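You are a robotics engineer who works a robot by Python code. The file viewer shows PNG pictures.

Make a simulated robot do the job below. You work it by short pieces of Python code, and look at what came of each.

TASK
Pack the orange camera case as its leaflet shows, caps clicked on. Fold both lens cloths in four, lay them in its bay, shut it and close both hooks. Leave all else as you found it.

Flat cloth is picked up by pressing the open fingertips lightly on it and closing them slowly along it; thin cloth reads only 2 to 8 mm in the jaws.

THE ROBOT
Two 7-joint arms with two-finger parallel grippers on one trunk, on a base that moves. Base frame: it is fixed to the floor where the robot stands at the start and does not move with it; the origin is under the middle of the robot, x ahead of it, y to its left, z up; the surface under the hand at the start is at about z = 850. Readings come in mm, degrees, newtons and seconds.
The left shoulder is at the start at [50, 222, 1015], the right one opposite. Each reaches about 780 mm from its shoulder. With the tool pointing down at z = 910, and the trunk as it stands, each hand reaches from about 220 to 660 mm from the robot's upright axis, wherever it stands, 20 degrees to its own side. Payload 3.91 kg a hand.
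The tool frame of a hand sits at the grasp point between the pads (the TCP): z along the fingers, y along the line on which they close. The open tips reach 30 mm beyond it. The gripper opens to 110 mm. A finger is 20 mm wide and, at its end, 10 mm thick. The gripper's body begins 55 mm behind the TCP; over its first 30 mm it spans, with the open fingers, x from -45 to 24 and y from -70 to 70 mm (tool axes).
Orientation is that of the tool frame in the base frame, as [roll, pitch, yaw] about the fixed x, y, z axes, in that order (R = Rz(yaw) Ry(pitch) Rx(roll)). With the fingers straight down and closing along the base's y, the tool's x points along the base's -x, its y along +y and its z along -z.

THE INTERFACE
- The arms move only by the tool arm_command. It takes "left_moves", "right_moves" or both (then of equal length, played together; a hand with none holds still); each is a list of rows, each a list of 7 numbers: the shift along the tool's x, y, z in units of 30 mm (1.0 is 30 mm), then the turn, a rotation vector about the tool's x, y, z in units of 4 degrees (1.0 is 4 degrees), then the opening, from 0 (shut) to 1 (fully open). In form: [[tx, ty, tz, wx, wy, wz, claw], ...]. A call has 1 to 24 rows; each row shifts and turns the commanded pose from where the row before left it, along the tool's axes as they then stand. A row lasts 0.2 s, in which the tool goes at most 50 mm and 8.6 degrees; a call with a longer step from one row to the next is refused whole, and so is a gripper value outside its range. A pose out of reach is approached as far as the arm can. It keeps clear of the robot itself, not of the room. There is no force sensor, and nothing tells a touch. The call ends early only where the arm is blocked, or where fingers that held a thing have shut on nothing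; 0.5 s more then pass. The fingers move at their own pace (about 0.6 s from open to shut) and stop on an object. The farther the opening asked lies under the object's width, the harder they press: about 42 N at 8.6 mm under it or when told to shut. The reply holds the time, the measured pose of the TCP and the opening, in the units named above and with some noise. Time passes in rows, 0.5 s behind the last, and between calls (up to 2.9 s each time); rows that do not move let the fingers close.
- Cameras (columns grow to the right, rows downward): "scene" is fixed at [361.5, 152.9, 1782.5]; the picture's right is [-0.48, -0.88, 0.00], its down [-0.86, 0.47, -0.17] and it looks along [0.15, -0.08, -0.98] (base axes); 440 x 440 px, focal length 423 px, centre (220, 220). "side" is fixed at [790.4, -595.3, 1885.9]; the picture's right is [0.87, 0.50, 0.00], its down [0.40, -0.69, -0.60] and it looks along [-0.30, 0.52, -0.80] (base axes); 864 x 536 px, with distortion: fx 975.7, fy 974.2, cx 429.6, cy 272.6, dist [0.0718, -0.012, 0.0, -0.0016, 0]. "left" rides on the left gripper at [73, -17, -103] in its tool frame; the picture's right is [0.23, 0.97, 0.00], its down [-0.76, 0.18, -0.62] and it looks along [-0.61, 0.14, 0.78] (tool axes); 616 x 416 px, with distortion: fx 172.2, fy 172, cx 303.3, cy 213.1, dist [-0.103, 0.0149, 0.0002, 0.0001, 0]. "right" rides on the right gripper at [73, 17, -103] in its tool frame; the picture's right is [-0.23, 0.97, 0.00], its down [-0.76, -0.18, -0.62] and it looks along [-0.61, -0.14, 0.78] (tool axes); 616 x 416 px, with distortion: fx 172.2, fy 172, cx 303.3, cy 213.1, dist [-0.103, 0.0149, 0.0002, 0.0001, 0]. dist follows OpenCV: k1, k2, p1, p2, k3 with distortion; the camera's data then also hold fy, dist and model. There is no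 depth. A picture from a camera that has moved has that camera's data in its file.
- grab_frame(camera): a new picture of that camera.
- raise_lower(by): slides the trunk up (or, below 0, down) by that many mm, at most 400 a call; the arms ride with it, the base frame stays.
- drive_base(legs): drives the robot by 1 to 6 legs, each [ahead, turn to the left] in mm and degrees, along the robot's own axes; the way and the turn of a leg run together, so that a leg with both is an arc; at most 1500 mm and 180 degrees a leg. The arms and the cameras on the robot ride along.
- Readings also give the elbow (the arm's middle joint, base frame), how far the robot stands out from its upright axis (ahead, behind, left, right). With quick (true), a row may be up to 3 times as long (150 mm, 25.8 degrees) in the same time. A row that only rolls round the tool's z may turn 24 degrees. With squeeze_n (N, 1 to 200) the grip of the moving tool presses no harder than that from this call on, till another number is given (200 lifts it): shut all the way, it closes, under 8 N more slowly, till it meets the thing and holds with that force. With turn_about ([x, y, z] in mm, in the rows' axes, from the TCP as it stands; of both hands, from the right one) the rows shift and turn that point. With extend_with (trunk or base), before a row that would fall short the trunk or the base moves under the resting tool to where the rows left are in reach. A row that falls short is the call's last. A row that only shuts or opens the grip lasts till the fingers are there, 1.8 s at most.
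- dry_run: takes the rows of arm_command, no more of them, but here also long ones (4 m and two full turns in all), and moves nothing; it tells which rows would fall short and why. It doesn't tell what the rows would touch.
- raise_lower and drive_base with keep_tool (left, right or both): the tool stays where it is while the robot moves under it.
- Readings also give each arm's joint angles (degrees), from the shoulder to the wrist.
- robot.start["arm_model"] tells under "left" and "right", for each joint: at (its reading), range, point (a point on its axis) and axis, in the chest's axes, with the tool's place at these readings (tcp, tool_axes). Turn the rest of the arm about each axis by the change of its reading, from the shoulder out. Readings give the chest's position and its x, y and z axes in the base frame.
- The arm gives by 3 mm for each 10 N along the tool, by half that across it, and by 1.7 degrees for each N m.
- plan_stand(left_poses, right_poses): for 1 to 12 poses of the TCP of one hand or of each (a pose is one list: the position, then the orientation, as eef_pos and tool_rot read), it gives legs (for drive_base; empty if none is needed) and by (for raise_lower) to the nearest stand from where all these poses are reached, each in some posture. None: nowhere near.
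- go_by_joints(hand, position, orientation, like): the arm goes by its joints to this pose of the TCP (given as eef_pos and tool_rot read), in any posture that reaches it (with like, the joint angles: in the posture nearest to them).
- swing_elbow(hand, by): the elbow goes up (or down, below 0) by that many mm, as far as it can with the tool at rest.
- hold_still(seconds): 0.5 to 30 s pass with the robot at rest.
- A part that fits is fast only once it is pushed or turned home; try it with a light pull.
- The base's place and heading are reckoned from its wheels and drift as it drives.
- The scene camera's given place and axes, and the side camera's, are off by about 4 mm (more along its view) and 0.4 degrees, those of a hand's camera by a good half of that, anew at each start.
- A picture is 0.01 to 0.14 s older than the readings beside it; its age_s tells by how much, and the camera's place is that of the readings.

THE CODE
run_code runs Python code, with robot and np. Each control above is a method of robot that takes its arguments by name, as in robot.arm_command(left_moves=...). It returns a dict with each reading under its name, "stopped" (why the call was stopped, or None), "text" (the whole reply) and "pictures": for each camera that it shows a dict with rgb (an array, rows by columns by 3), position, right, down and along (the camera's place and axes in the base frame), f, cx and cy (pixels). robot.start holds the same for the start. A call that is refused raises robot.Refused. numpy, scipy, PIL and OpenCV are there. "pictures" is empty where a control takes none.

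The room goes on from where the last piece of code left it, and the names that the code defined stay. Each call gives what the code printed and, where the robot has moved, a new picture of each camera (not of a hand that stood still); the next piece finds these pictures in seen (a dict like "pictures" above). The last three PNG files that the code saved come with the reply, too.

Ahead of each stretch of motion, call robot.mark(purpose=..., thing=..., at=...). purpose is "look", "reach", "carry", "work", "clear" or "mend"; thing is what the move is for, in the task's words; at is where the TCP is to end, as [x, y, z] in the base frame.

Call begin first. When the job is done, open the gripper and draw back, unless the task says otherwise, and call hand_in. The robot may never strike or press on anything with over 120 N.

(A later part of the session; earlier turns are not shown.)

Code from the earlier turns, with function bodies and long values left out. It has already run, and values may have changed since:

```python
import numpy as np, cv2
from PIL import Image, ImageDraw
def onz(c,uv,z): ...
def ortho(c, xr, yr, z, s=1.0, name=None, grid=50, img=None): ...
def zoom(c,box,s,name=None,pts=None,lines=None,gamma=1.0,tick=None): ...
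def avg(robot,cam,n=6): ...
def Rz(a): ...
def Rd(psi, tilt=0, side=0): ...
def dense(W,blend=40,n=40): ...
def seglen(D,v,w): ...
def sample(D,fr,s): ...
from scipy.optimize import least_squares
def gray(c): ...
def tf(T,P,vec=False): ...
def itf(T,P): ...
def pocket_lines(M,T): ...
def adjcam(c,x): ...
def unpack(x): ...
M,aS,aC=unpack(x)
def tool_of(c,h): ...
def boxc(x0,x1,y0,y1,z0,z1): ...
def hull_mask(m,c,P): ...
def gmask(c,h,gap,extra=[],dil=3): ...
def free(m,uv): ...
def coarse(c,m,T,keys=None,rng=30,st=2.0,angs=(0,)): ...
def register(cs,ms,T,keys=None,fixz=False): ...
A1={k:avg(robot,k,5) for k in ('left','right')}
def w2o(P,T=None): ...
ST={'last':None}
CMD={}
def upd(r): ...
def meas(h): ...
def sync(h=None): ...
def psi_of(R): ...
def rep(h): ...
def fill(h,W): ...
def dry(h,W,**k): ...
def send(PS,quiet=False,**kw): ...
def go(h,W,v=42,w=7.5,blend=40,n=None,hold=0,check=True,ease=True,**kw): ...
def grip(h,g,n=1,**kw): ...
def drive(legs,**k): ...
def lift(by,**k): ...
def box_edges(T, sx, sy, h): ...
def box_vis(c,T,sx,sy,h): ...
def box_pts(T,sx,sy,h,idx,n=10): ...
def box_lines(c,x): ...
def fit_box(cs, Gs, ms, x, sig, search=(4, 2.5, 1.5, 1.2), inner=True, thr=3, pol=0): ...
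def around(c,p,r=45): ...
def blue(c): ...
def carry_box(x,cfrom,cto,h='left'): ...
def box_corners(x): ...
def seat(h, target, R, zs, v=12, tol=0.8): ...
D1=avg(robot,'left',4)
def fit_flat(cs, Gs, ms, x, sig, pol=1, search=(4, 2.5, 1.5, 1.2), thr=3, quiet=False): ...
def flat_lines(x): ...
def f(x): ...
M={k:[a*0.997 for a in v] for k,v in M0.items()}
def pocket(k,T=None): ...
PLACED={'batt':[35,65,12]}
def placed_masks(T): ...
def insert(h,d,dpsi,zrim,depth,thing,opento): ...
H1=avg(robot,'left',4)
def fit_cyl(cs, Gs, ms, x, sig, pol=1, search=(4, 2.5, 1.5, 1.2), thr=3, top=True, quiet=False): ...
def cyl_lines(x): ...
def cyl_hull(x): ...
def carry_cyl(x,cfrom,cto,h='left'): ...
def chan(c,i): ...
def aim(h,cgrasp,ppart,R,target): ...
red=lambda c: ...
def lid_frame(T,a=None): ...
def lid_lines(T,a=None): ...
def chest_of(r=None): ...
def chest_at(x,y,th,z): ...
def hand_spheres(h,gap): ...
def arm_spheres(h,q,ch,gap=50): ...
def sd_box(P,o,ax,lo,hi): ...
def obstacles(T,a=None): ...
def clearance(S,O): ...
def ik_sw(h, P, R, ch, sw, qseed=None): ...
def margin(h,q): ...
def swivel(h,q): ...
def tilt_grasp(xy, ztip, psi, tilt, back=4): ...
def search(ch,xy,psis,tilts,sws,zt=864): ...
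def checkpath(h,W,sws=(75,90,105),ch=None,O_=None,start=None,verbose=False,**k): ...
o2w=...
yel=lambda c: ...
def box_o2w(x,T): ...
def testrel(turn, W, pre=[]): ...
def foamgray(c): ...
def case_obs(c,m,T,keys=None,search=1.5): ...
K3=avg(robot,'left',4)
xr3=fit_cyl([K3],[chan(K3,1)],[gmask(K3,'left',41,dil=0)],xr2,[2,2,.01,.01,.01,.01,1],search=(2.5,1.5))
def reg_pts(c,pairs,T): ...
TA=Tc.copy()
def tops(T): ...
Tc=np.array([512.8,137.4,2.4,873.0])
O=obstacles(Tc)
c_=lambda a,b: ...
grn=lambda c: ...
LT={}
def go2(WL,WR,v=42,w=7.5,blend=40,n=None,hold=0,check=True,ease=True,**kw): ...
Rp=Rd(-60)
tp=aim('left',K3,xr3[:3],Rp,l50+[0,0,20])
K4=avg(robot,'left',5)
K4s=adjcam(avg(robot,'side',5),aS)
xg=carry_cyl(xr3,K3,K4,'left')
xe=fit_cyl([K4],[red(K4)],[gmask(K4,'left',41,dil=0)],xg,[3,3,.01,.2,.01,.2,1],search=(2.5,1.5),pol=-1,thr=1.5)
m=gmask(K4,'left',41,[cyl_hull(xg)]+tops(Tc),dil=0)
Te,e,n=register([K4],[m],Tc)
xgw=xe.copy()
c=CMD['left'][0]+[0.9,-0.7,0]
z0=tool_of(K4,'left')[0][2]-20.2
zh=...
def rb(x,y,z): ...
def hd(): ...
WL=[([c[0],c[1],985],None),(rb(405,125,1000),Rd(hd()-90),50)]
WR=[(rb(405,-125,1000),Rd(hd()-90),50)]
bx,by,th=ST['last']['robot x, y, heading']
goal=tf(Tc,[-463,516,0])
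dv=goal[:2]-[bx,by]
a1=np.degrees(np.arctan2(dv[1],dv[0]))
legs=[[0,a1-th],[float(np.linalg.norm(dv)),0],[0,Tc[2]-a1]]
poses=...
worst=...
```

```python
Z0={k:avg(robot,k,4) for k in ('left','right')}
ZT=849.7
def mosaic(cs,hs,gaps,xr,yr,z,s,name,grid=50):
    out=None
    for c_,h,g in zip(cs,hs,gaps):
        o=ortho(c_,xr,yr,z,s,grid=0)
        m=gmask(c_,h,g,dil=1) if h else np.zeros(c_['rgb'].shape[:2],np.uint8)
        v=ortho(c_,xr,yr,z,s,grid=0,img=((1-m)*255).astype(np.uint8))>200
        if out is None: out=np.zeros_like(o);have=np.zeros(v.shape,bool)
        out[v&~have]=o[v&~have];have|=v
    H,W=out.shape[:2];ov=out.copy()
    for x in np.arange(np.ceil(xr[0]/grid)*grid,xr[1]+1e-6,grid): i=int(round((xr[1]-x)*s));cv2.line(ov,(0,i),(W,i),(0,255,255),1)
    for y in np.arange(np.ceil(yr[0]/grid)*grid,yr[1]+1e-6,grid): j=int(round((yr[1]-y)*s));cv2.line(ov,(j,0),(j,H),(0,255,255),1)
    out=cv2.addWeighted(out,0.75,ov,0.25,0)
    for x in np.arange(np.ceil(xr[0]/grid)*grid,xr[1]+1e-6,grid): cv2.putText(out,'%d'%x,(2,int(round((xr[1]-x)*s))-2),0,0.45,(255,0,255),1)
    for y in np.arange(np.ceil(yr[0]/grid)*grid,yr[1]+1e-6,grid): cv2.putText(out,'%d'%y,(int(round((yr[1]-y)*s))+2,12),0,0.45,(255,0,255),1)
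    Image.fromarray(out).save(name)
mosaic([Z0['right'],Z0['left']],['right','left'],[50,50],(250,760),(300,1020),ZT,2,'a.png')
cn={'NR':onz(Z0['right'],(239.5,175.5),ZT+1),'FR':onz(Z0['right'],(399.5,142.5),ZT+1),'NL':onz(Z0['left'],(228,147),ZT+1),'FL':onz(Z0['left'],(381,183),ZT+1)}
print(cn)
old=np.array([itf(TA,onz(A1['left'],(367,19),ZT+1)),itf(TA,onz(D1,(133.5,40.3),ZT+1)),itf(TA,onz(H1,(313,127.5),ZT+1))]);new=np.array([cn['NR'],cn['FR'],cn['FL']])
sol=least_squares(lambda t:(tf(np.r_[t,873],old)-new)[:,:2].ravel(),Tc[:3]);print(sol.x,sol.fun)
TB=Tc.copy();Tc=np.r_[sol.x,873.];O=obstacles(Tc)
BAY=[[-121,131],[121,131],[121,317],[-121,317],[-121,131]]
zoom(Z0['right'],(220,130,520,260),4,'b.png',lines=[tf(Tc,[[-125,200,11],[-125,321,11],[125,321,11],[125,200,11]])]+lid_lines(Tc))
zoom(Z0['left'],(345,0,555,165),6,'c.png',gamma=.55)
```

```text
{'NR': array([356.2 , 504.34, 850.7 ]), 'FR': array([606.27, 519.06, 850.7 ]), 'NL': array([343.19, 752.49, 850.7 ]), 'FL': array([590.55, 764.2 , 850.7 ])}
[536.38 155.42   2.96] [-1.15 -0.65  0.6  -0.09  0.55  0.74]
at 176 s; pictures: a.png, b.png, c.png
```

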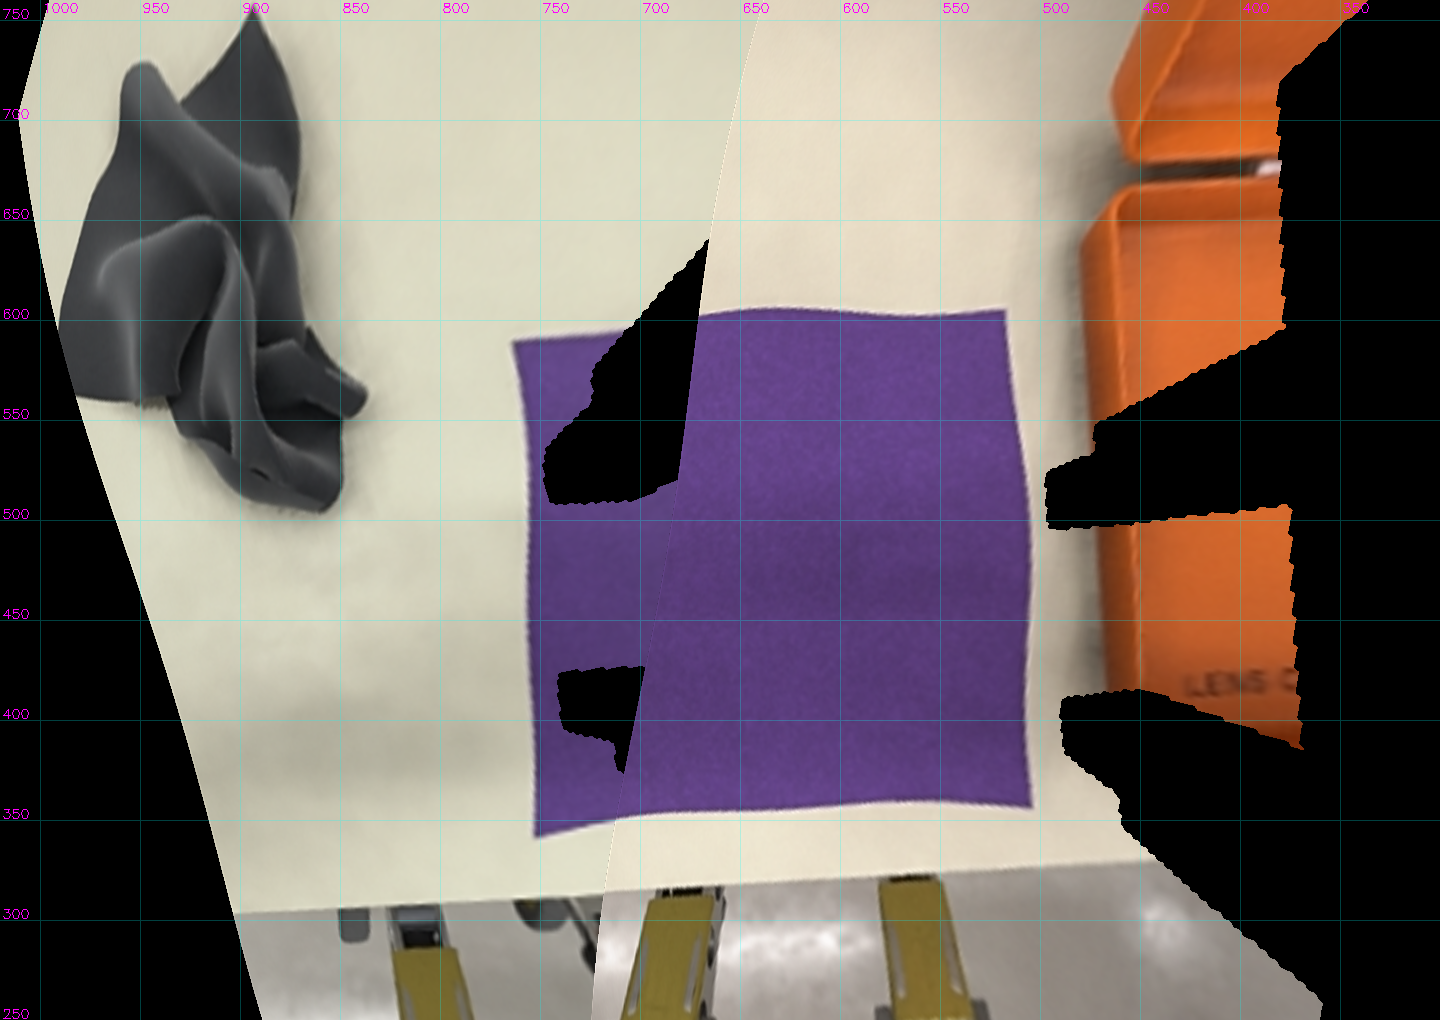

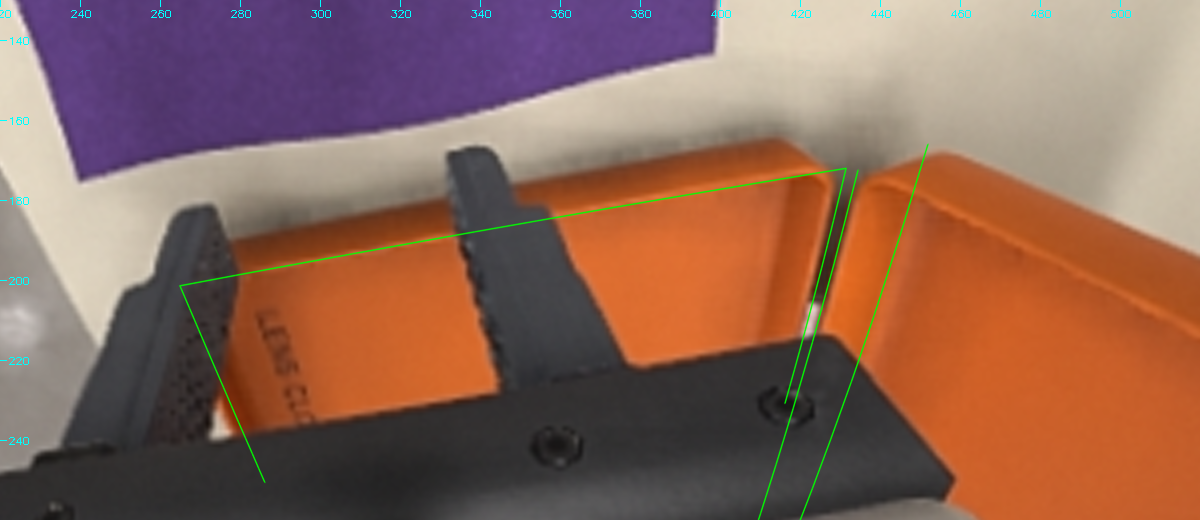

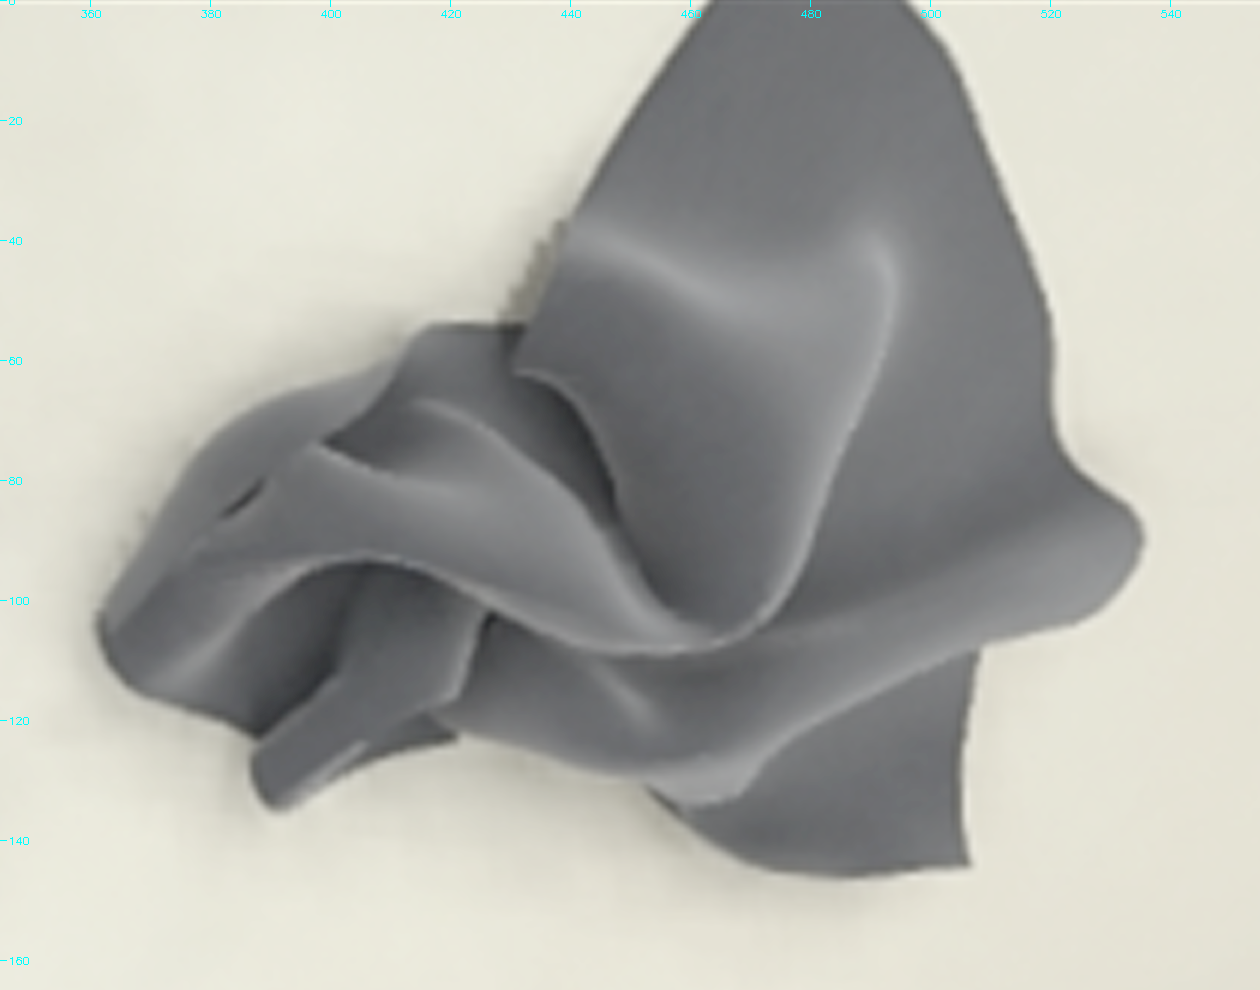

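```python
aF=3.2;Rf=Rd(aF-90)
pR=np.array([481.3,535,878.3]);pL=np.array([470.3,728,878.3])
robot.mark(purpose='reach',thing='purple lens cloth',at=[float(v) for v in pL])
go2([(pL+[0,0,25],Rf,40),(pL+[0,0,6],Rf,40)],[(pR+[0,0,25],Rf,40),(pR+[0,0,6],Rf,40)],blend=15,v=32)
go2([(pL,Rf,40)],[(pR,Rf,40)],v=4,check=False)
Z1={k:avg(robot,k,2) for k in ('left','right')}
robot.mark(purpose='work',thing='purple lens cloth',at=[float(v) for v in pL])
def pinch(hs,gs):
    return send({h:[(CMD[h][0],CMD[h][1],g) for g in gs] for h in hs})
pinch(('left','right'),[34,28,22,16,10,0])
Z2={k:avg(robot,k,2) for k in ('left','right')}
Image.fromarray(np.vstack([np.hstack([zoom(Z[k],(210,110,400,250),3.5,gamma=.7) for k in ('left','right')]) for Z in (Z1,Z2)])).save('a.png')
```

```text
left t 177.3 pos [470.2 728.3 884.3] d [-0.1  0.3  0. ] dang 0.41 psi -86.4 gap 41.6 q [ 84  26 -88 100  84 -90 -17] elbow [ 349.  990. 1077.] chest z 1105.6 
right t 177.3 pos [481.3 535.7 884.2] d [ 0.   0.7 -0.1] dang 0.37 psi -86.5 gap 41.6 q [ 105   33 -115  105  -82   71  -22] elbow [ 375.   284.  1166.1] chest z 1105.6 
left t 178.5 pos [470.4 728.2 881.6] d [0.1 0.2 3.3] dang 0.22 psi -86.7 gap 39.4 q [ 84  26 -88  99  84 -90 -18] elbow [ 348.  990. 1075.] chest z 1105.7 
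right t 178.5 pos [480.8 535.9 881.3] d [-0.5  0.9  3. ] dang 0.25 psi -86.6 gap 37.8 q [ 105   33 -115  105  -82   71  -22] elbow [ 375.  284. 1164.] chest z 1105.7 
left t 190.3 pos [470.5 727.8 881.5] d [ 0.2 -0.2  3.2] dang 0.24 psi -86.7 gap 2.2 q [ 84  26 -88  99  84 -90 -18] elbow [ 349.  989. 1075.] chest z 1105.6 
right t 190.3 pos [481.1 536.4 881.3] d [-0.2  1.4  3. ] dang 0.14 psi -86.7 gap 2.2 q [ 105   33 -115  104  -82   71  -22] elbow [ 375.  284. 1163.] chest z 1105.6
at 190 s; pictures: scene, right, left, side, a.png
```

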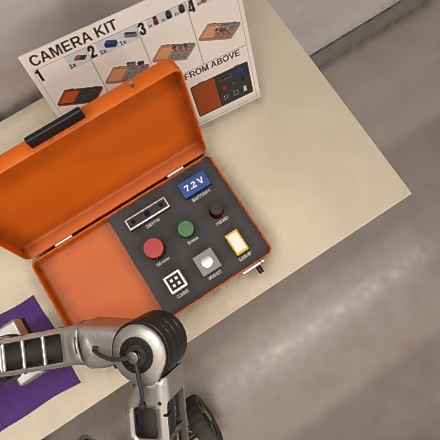

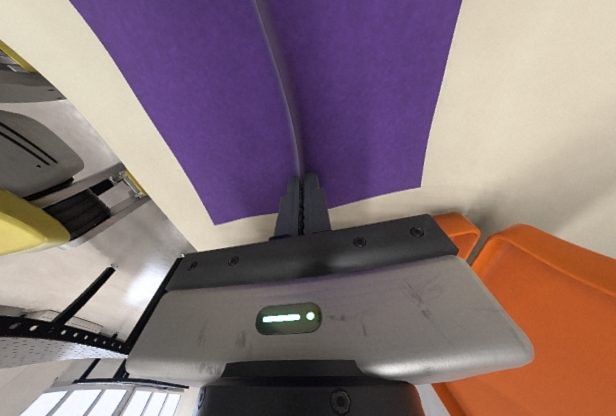

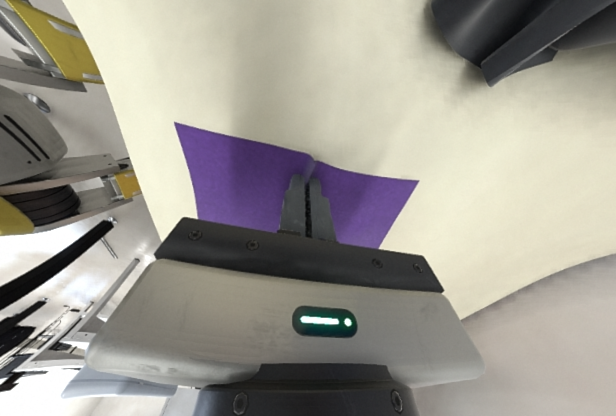

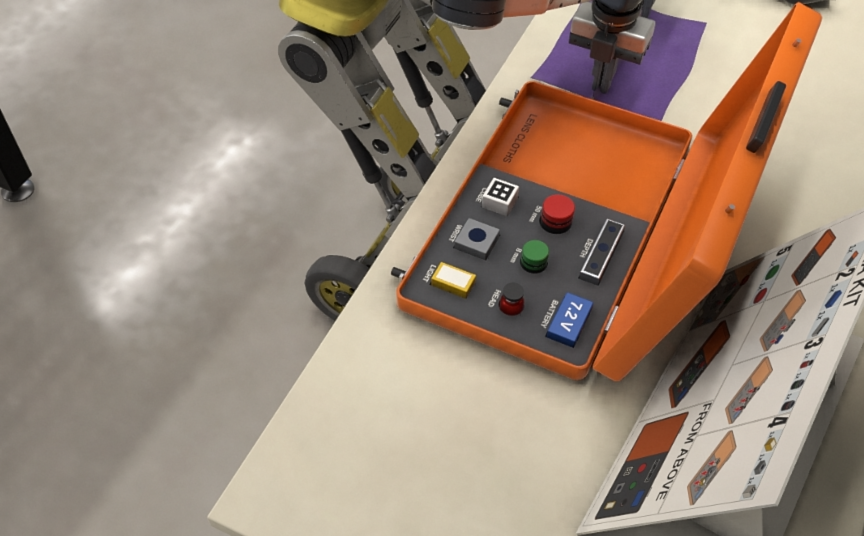

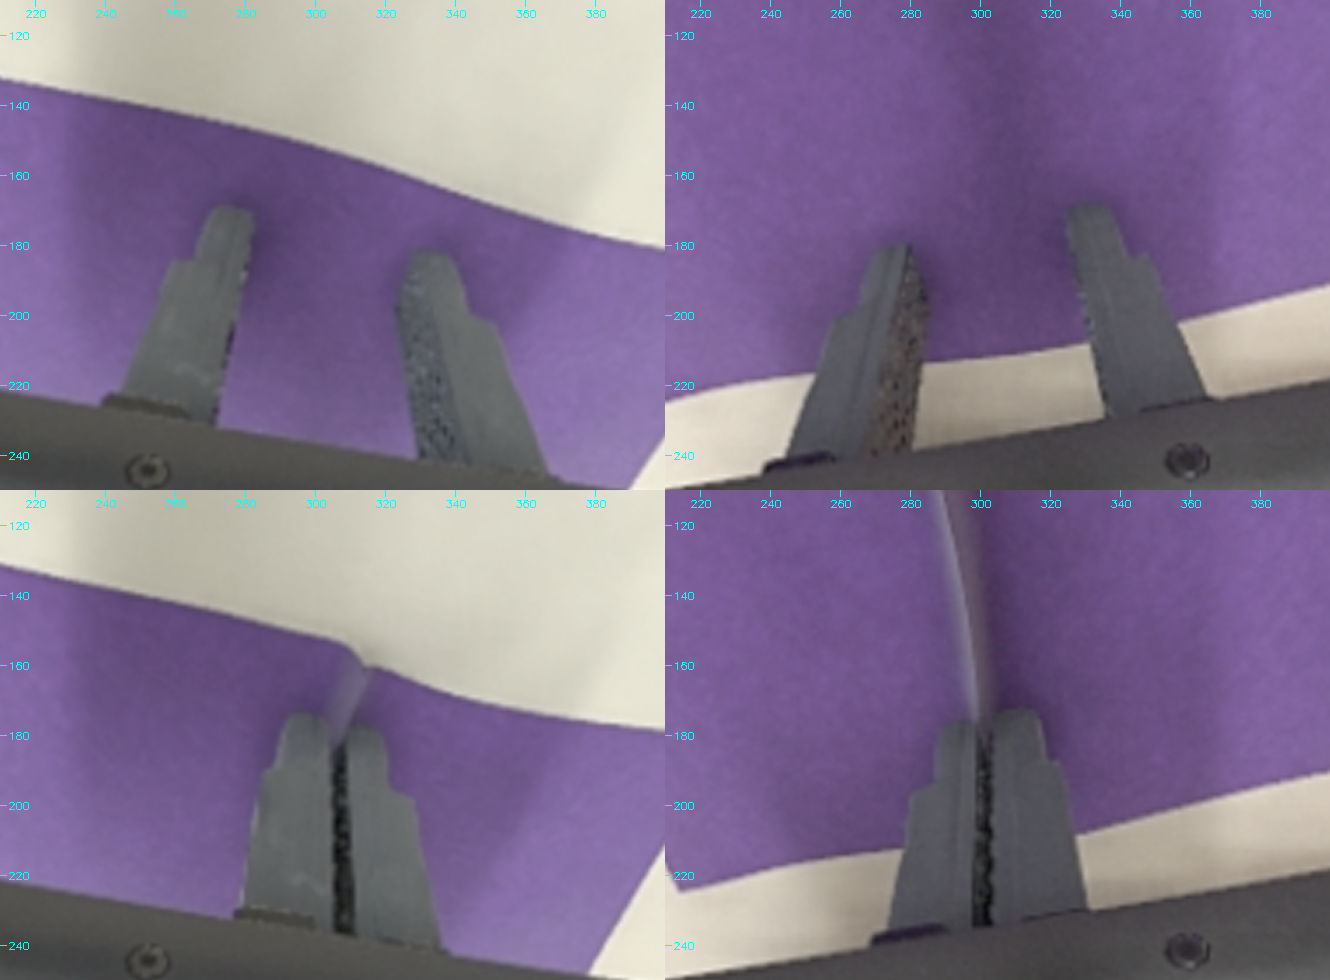

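```python
ex=Rz(aF)@[1,0,0];ey=Rz(aF)@[0,1,0];ez=np.array([0,0,1.])
qL=pL+30*ex+12*ey+132*ez;qR=pR+30*ex+11*ey+132*ez
go2([(pL+50*ez,None),(qL,None)],[(pR+50*ez,None),(qR,None)],blend=30,v=24)
Z3={k:avg(robot,k,2) for k in ('left','right','side')}
zoom(Z3['side'],(520,0,760,150),5,'a.png',gamma=.7)
```

```text
left t 193.0 pos [ 499.7  741.5 1010.4] d [ 0.12 -0.16  0.1 ] dang 0.00 psi -86.8 gap 2.2 q [  96   25  -81   90   96 -102  -24] elbow [ 352.  982. 1139.] chest z 1106.6 
right t 193.0 pos [ 510.8  547.9 1010.2] d [ 0.16  0.24 -0.1 ] dang 0.25 psi -86.7 gap 2.2 q [ 115   30 -107   94  -68   85  -30] elbow [ 366.  298. 1215.] chest z 1106.6
at 193 s; pictures: scene, right, left, side, a.png
```

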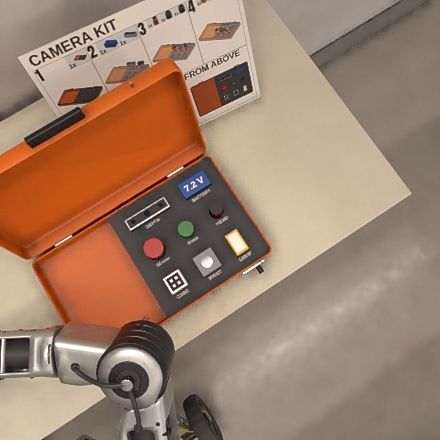

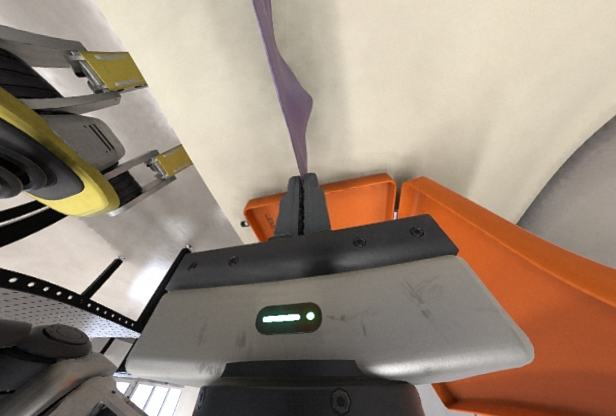

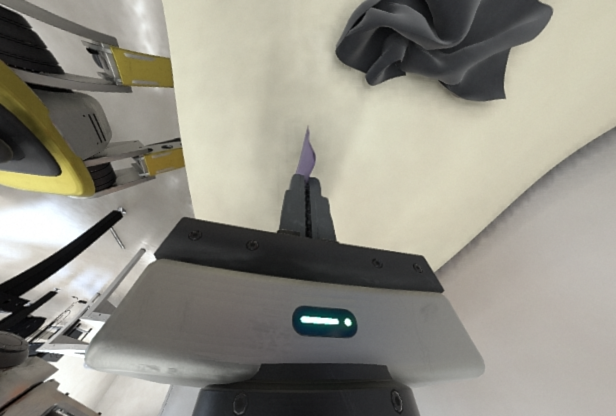

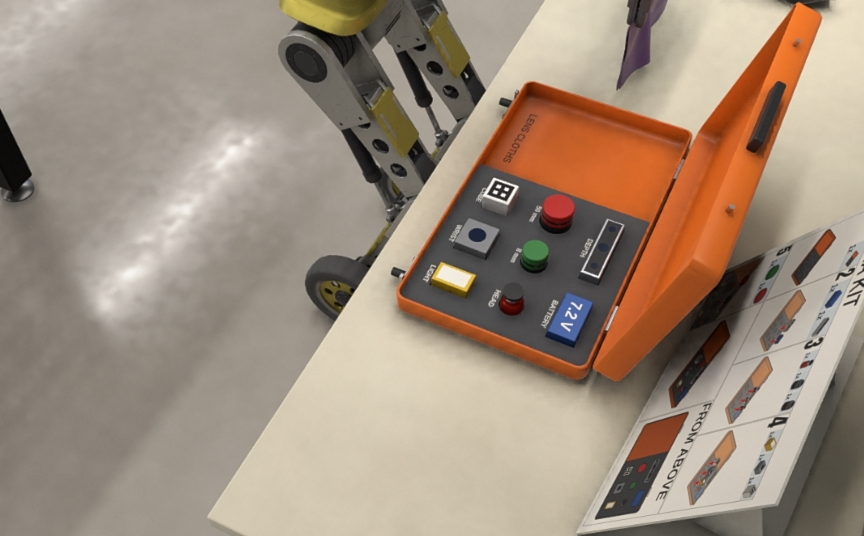

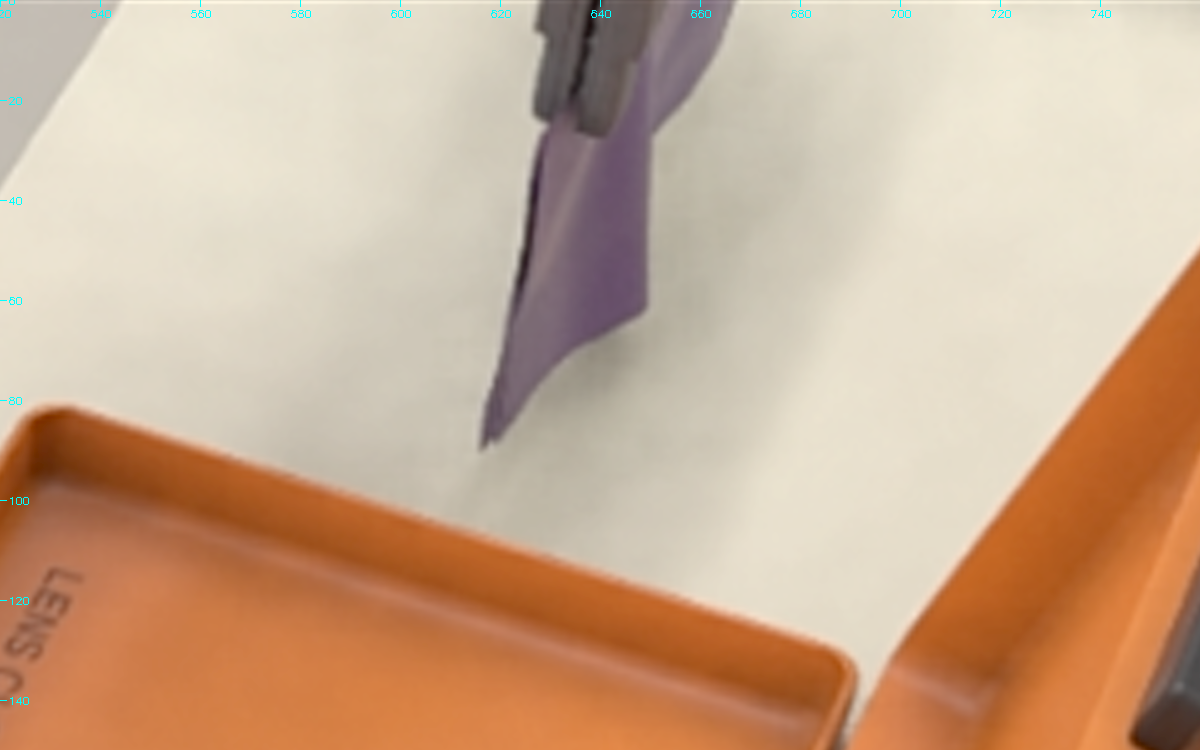

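```python
def attip(p,R,g=None): return (np.array(p,float)-30*R[:,2],R,g)
tL=qL-30*ez;tR=qR-30*ez
R1=Rd(aF-90,0,6);R2=Rd(aF-90,0,15)
def lay(t): return [attip(t-12*ex-18*ez,Rf),attip(t-70*ex-72*ez,R1),attip(t-122*ex-116*ez,R2),attip(t-134*ex-124*ez,R2)]
print(lay(tL)[-1][0])
go2(lay(tL),lay(tR),blend=20,v=18)
Z4={k:avg(robot,k,2) for k in ('left','right','side')}
zoom(Z4['side'],(500,0,740,150),5,'a.png',gamma=.7)
```

```text
[358.04 733.74 885.28]
left t 195.9 pos [357.9 733.8 885.1] d [-0.14  0.06 -0.18] dang 0.24 psi -86.6 gap 2.2 q [ 83  33 -93 135  66 -92  12] elbow [ 331. 1019. 1076.] chest z 1108.3 
right t 195.9 pos [368.6 539.9 884.9] d [-0.5   0.16 -0.38] dang 0.35 psi -86.7 gap 2.2 q [ 110   34 -119  139 -108   70   17] elbow [ 367.  277. 1186.] chest z 1108.3
at 196 s; pictures: scene, right, left, side, a.png
```

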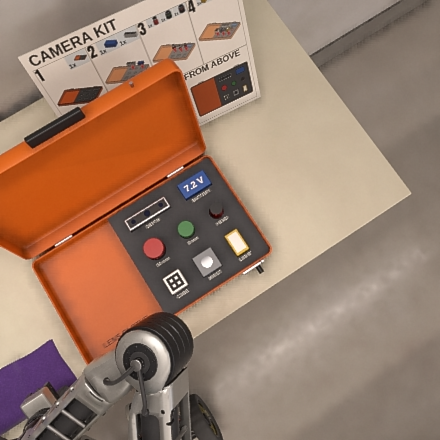

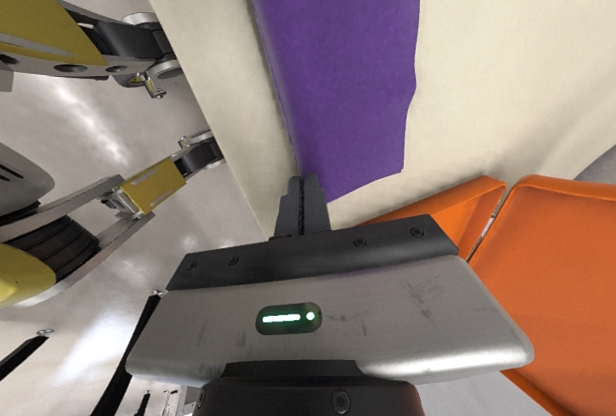

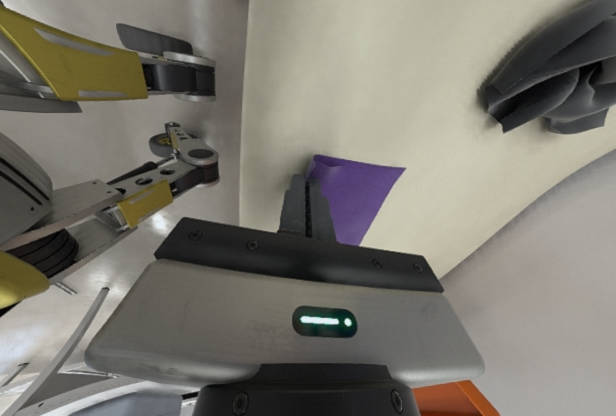

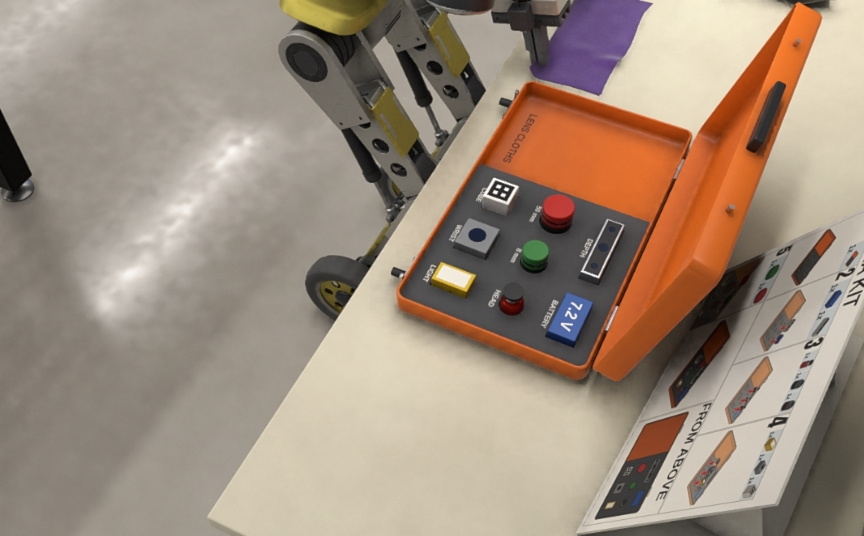

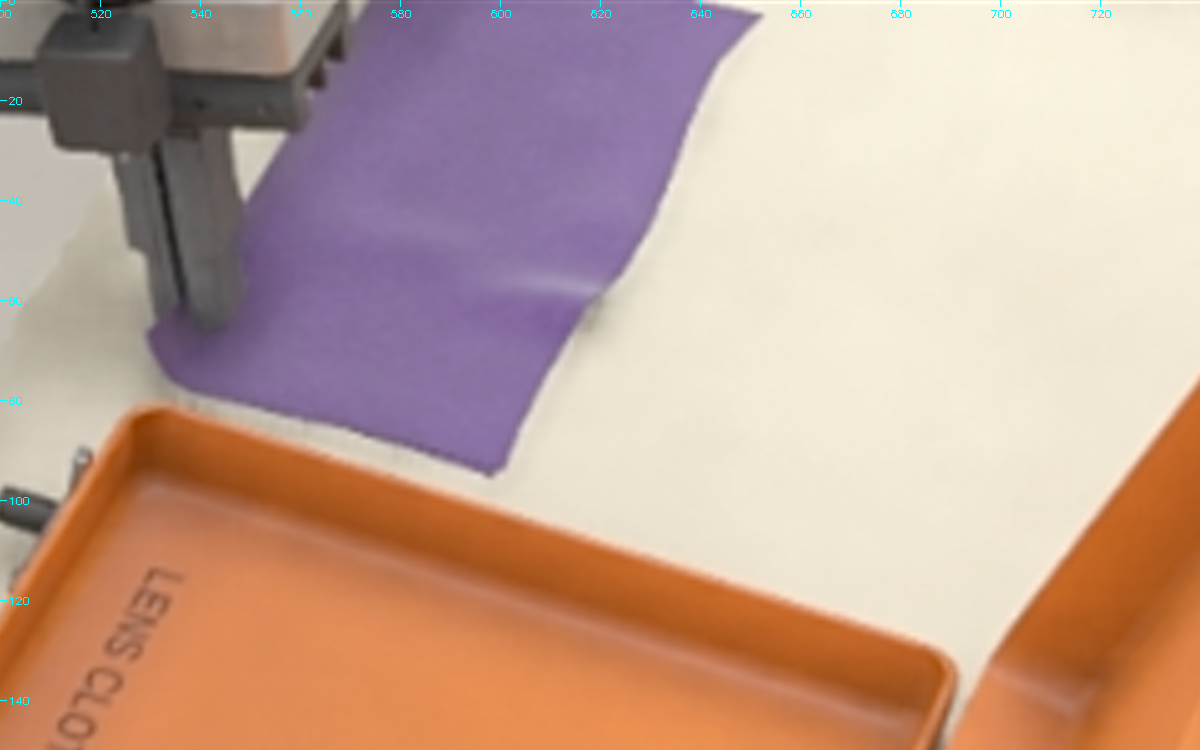

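```python
robot.mark(purpose='clear',thing='purple lens cloth',at=[float(v) for v in CMD['left'][0]+[0,0,50]])
send({h:[(CMD[h][0]+[-2,0,1.5],CMD[h][1],12),(CMD[h][0]+[-4,0,4],CMD[h][1],24)] for h in ('left','right')})
RL2=Rd(aF-180,20);RR2=Rd(aF-180,-20)
cen=np.array([419,634,851.5])
hL=attip(cen+42*ex+75*ez,RL2,44);hR=attip(cen-42*ex+75*ez,RR2,44)
WL=[(CMD['left'][0]+[0,0,55],None),attip(cen+45*ex+60*ey+80*ez,Rd(aF-140,18),44),hL]
WR=[(CMD['right'][0]+[0,0,55],None),attip(cen-45*ex-70*ey+80*ez,Rd(aF-140,-20),44),hR]
def hands_gap(WL,WR,blend=30):
    Ds={h:dense(fill(h,W),blend) for h,W in (('left',WL),('right',WR))}
    Ss_={h:np.r_[0,np.cumsum(seglen(D,42,7.5))] for h,D in Ds.items()};fr=np.linspace(0,1,30)
    PS={h:sample(Ds[h],fr,Ss_[h]) for h in Ds};out=[]
    for a,b_ in zip(PS['left'],PS['right']):
        S_=[]
        for h,(p,R,g) in (('left',a),('right',b_)):
            H=np.vstack([hand_spheres(h,g),[0,0,-190,55]]);S_.append(np.c_[H[:,:3]@R.T+p,H[:,3]])
        out.append((np.linalg.norm(S_[0][:,None,:3]-S_[1][None,:,:3],axis=2)-S_[0][:,3][:,None]-S_[1][:,3][None]).min())
    return np.round(out)
print(hands_gap(WL,WR))
robot.mark(purpose='reach',thing='purple lens cloth',at=[457.,636.,882.])
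if hands_gap(WL,WR).min()>15:
    go2(WL,WR,blend=30,v=36)
    Z5={k:avg(robot,k,3) for k in ('left','right','side')}
    mosaic([Z5['right'],Z5['left']],['right','left'],[44,44],(280,560),(460,810),853,3,'a.png',grid=25)
    zoom(Z5['side'],(500,0,740,150),4,'b.png',gamma=.7)
```

```text
left t 196.9 pos [353.7 733.9 888.9] d [-0.34  0.16 -0.38] dang 0.30 psi -86.6 gap 24.0 q [ 84  33 -93 136  67 -92  12] elbow [ 332. 1019. 1078.] chest z 1108.2 
right t 196.9 pos [365.1 539.1 888.9] d [ 0.   -0.64 -0.38] dang 0.35 psi -86.7 gap 24.0 q [ 110   34 -119  140 -108   70   18] elbow [ 365.  276. 1188.] chest z 1108.2 
[47. 47. 47. 49. 51. 53. 56. 59. 62. 65. 69. 73. 78. 82. 87. 90. 92. 93. 91. 88. 84. 78. 71. 64. 57. 51. 46. 42. 39. 37.]
left t 200.5 pos [470.7 637.4 954.4] d [-0.48  0.48 -0.29] dang 0.11 psi -176.7 gap 43.2 q [  90    5  -84   70  106 -104 -112] elbow [ 380.  883. 1107.] chest z 1106.7 
right t 200.5 pos [365.8 632.  954.3] d [-1.02  0.92 -0.39] dang 0.28 psi -176.8 gap 43.2 q [ 116   16 -105  129  -94   77  114] elbow [ 381.  369. 1230.] chest z 1106.7
at 200 s; pictures: scene, right, left, side, a.png, b.png
```

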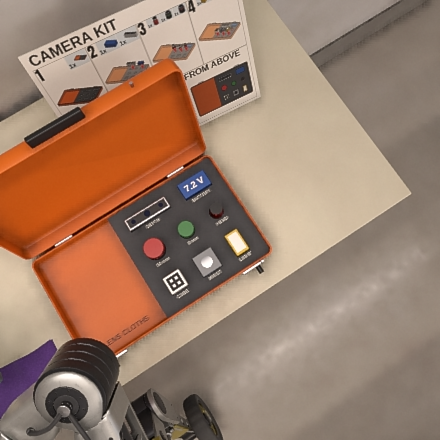

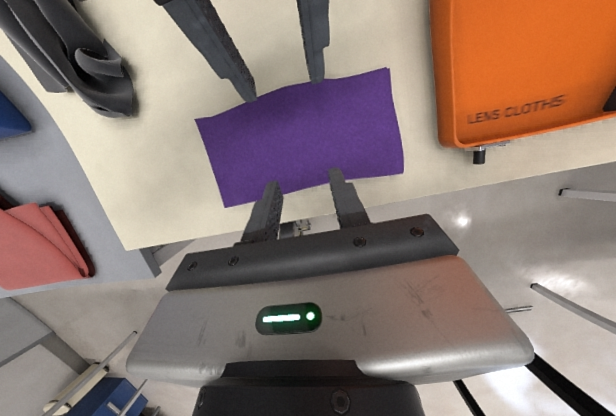

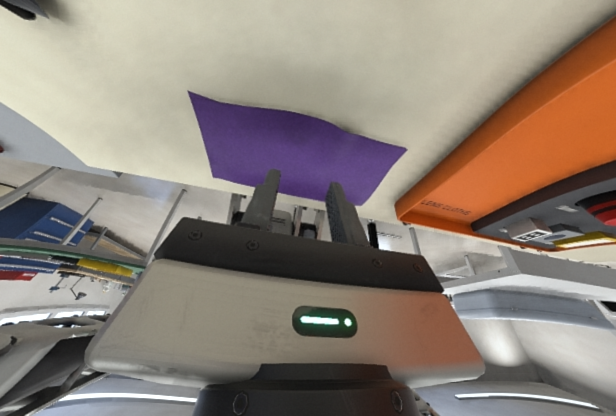

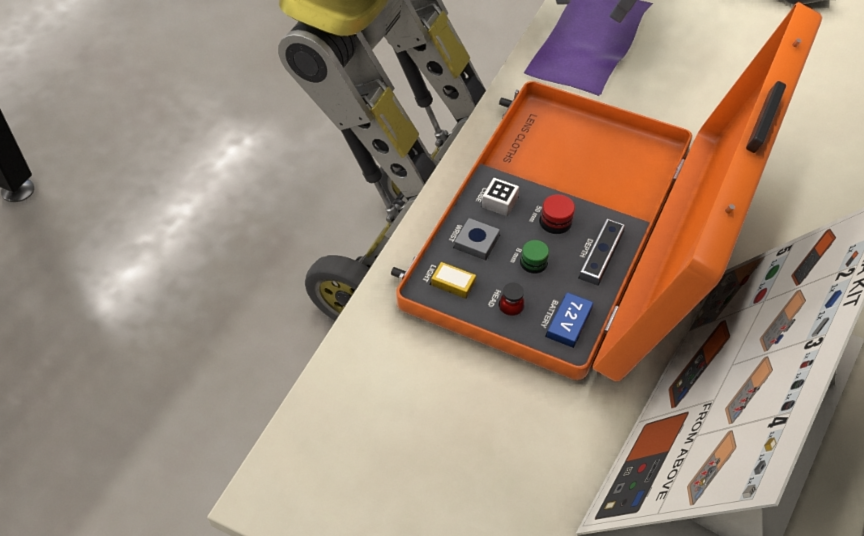

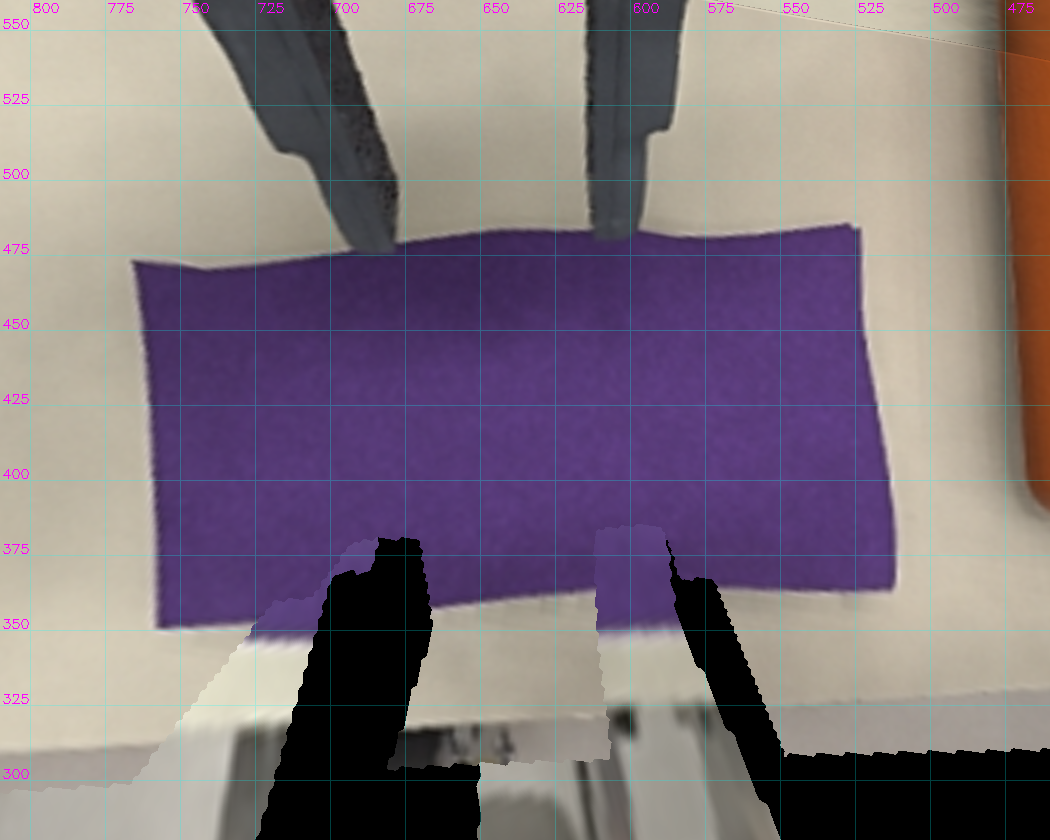

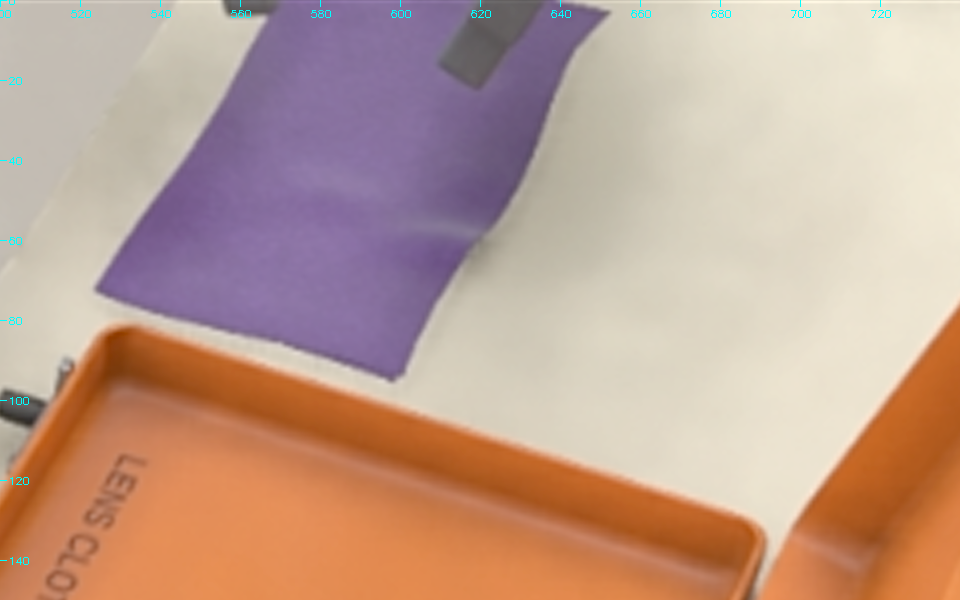

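```python
def pinch(hs,gs,dz=-0.12):
    return send({h:[(CMD[h][0]+[0,0,dz*(i+1)],CMD[h][1],g) for i,g in enumerate(gs)] for h in hs})
a2=4.5;e2=Rz(a2)@[1,0,0]
RL2=Rd(a2-180,20);RR2=Rd(a2-180,-20)
tL=np.array([458.5,642.5,853.0]);tR=np.array([382.5,636.0,853.0])
go2([attip(tL+[0,0,10],RL2,44)],[attip(tR+[0,0,10],RR2,44)],v=26,check=True)
go2([attip(tL,RL2,44)],[attip(tR,RR2,44)],v=5,check=False)
robot.mark(purpose='work',thing='purple lens cloth',at=[float(v) for v in CMD['left'][0]+[0,0,135]])
pinch(('left','right'),[38,31,24,17,9,0,0])
Z6={k:avg(robot,k,2) for k in ('left','right')}
Image.fromarray(np.hstack([zoom(Z6[k],(160,40,460,260),2.5,gamma=.6) for k in ('left','right')])).save('a.png')
```

```text
left t 201.7 pos [468.7 643.  890.8] d [-0.03 -0.31 -0.39] dang 0.19 psi -175.5 gap 43.2 q [  83    7  -87   72  101  -98 -113] elbow [ 378.  891. 1072.] chest z 1105.8 
right t 201.7 pos [372.1 635.6 890.6] d [-0.17  0.41 -0.59] dang 0.36 psi -175.3 gap 43.2 q [ 109   12 -113  128 -106   72  117] elbow [ 396.  387. 1195.] chest z 1105.8 
left t 202.8 pos [468.5 643.2 883.7] d [-0.23 -0.11  2.51] dang 0.11 psi -175.4 gap 43.2 q [  82    6  -87   72  101  -98 -113] elbow [ 377.  890. 1068.] chest z 1106.1 
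right t 202.8 pos [372.2 635.7 883.2] d [-0.07  0.51  2.01] dang 0.55 psi -175.2 gap 43.2 q [ 108   12 -114  127 -107   72  118] elbow [ 398.  389. 1190.] chest z 1106.1 
left t 210.2 pos [468.2 643.1 883.7] d [-0.53 -0.21  3.35] dang 0.26 psi -175.4 gap 1.9 q [  82    7  -87   72  100  -97 -113] elbow [ 377.  892. 1067.] chest z 1105.8 
right t 210.2 pos [372.4 635.2 883. ] d [0.13 0.01 2.65] dang 0.22 psi -175.5 gap 1.9 q [ 108   12 -114  128 -108   72  118] elbow [ 398.  387. 1188.] chest z 1105.8
at 210 s; pictures: scene, right, left, side, a.png
```

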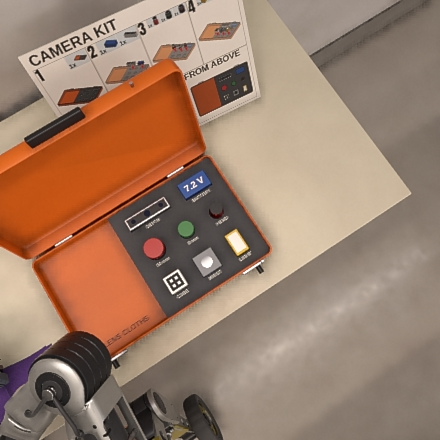

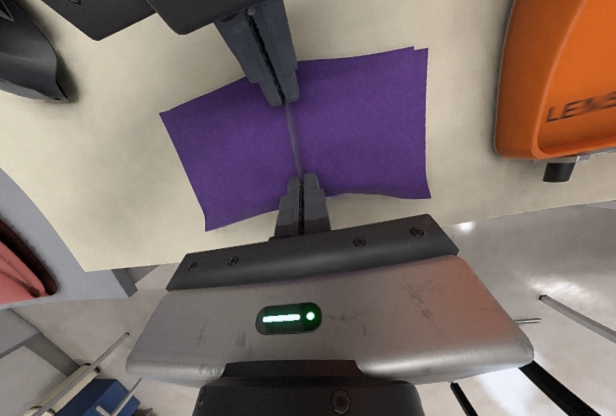

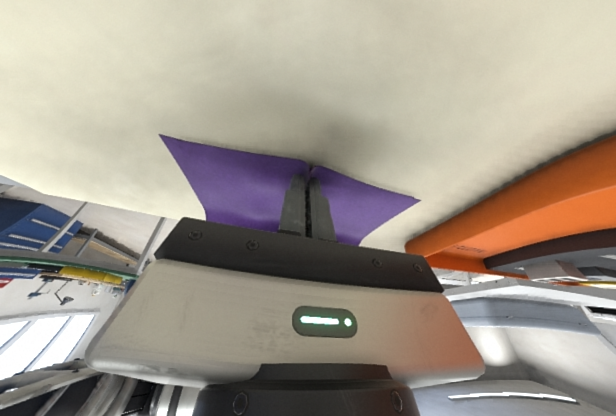

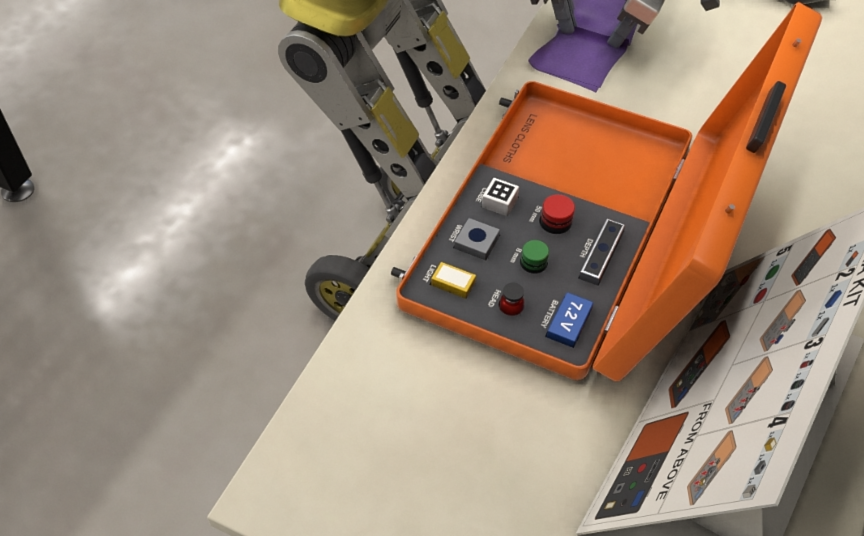

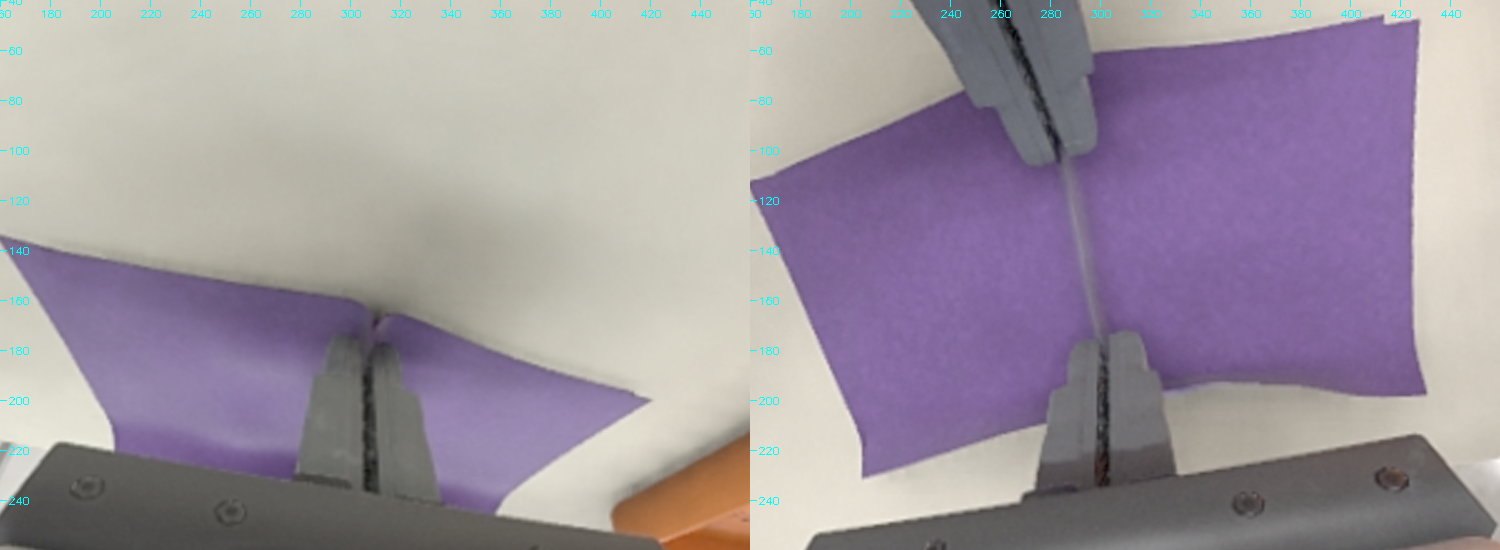

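```python
go2([(CMD['left'][0]+[0,0,28],None)],[(CMD['right'][0]+[0,0,28],None)],v=12,check=False)
Z7={k:avg(robot,k,3) for k in ('left','right','side')}
zoom(Z6['left'],(270,140,350,200),8,'c.png',gamma=.6)
Image.fromarray(np.hstack([zoom(Z7[k],(160,40,460,260),2.5,gamma=.6) for k in ('left','right')])).save('a.png')
zoom(Z7['side'],(510,0,670,110),6,'b.png',gamma=.7)
```

```text
left t 211.5 pos [468.2 643.4 908.9] d [-0.53  0.09  0.55] dang 0.19 psi -175.4 gap 1.9 q [  85    7  -87   73  103  -99 -112] elbow [ 378.  893. 1083.] chest z 1106.3 
right t 211.5 pos [372.9 635.2 907.9] d [ 0.63  0.01 -0.45] dang 0.22 psi -175.5 gap 1.9 q [ 110   14 -111  128 -103   73  116] elbow [ 393.  379. 1203.] chest z 1106.3
at 211 s; pictures: scene, right, left, side, c.png, a.png, b.png
```

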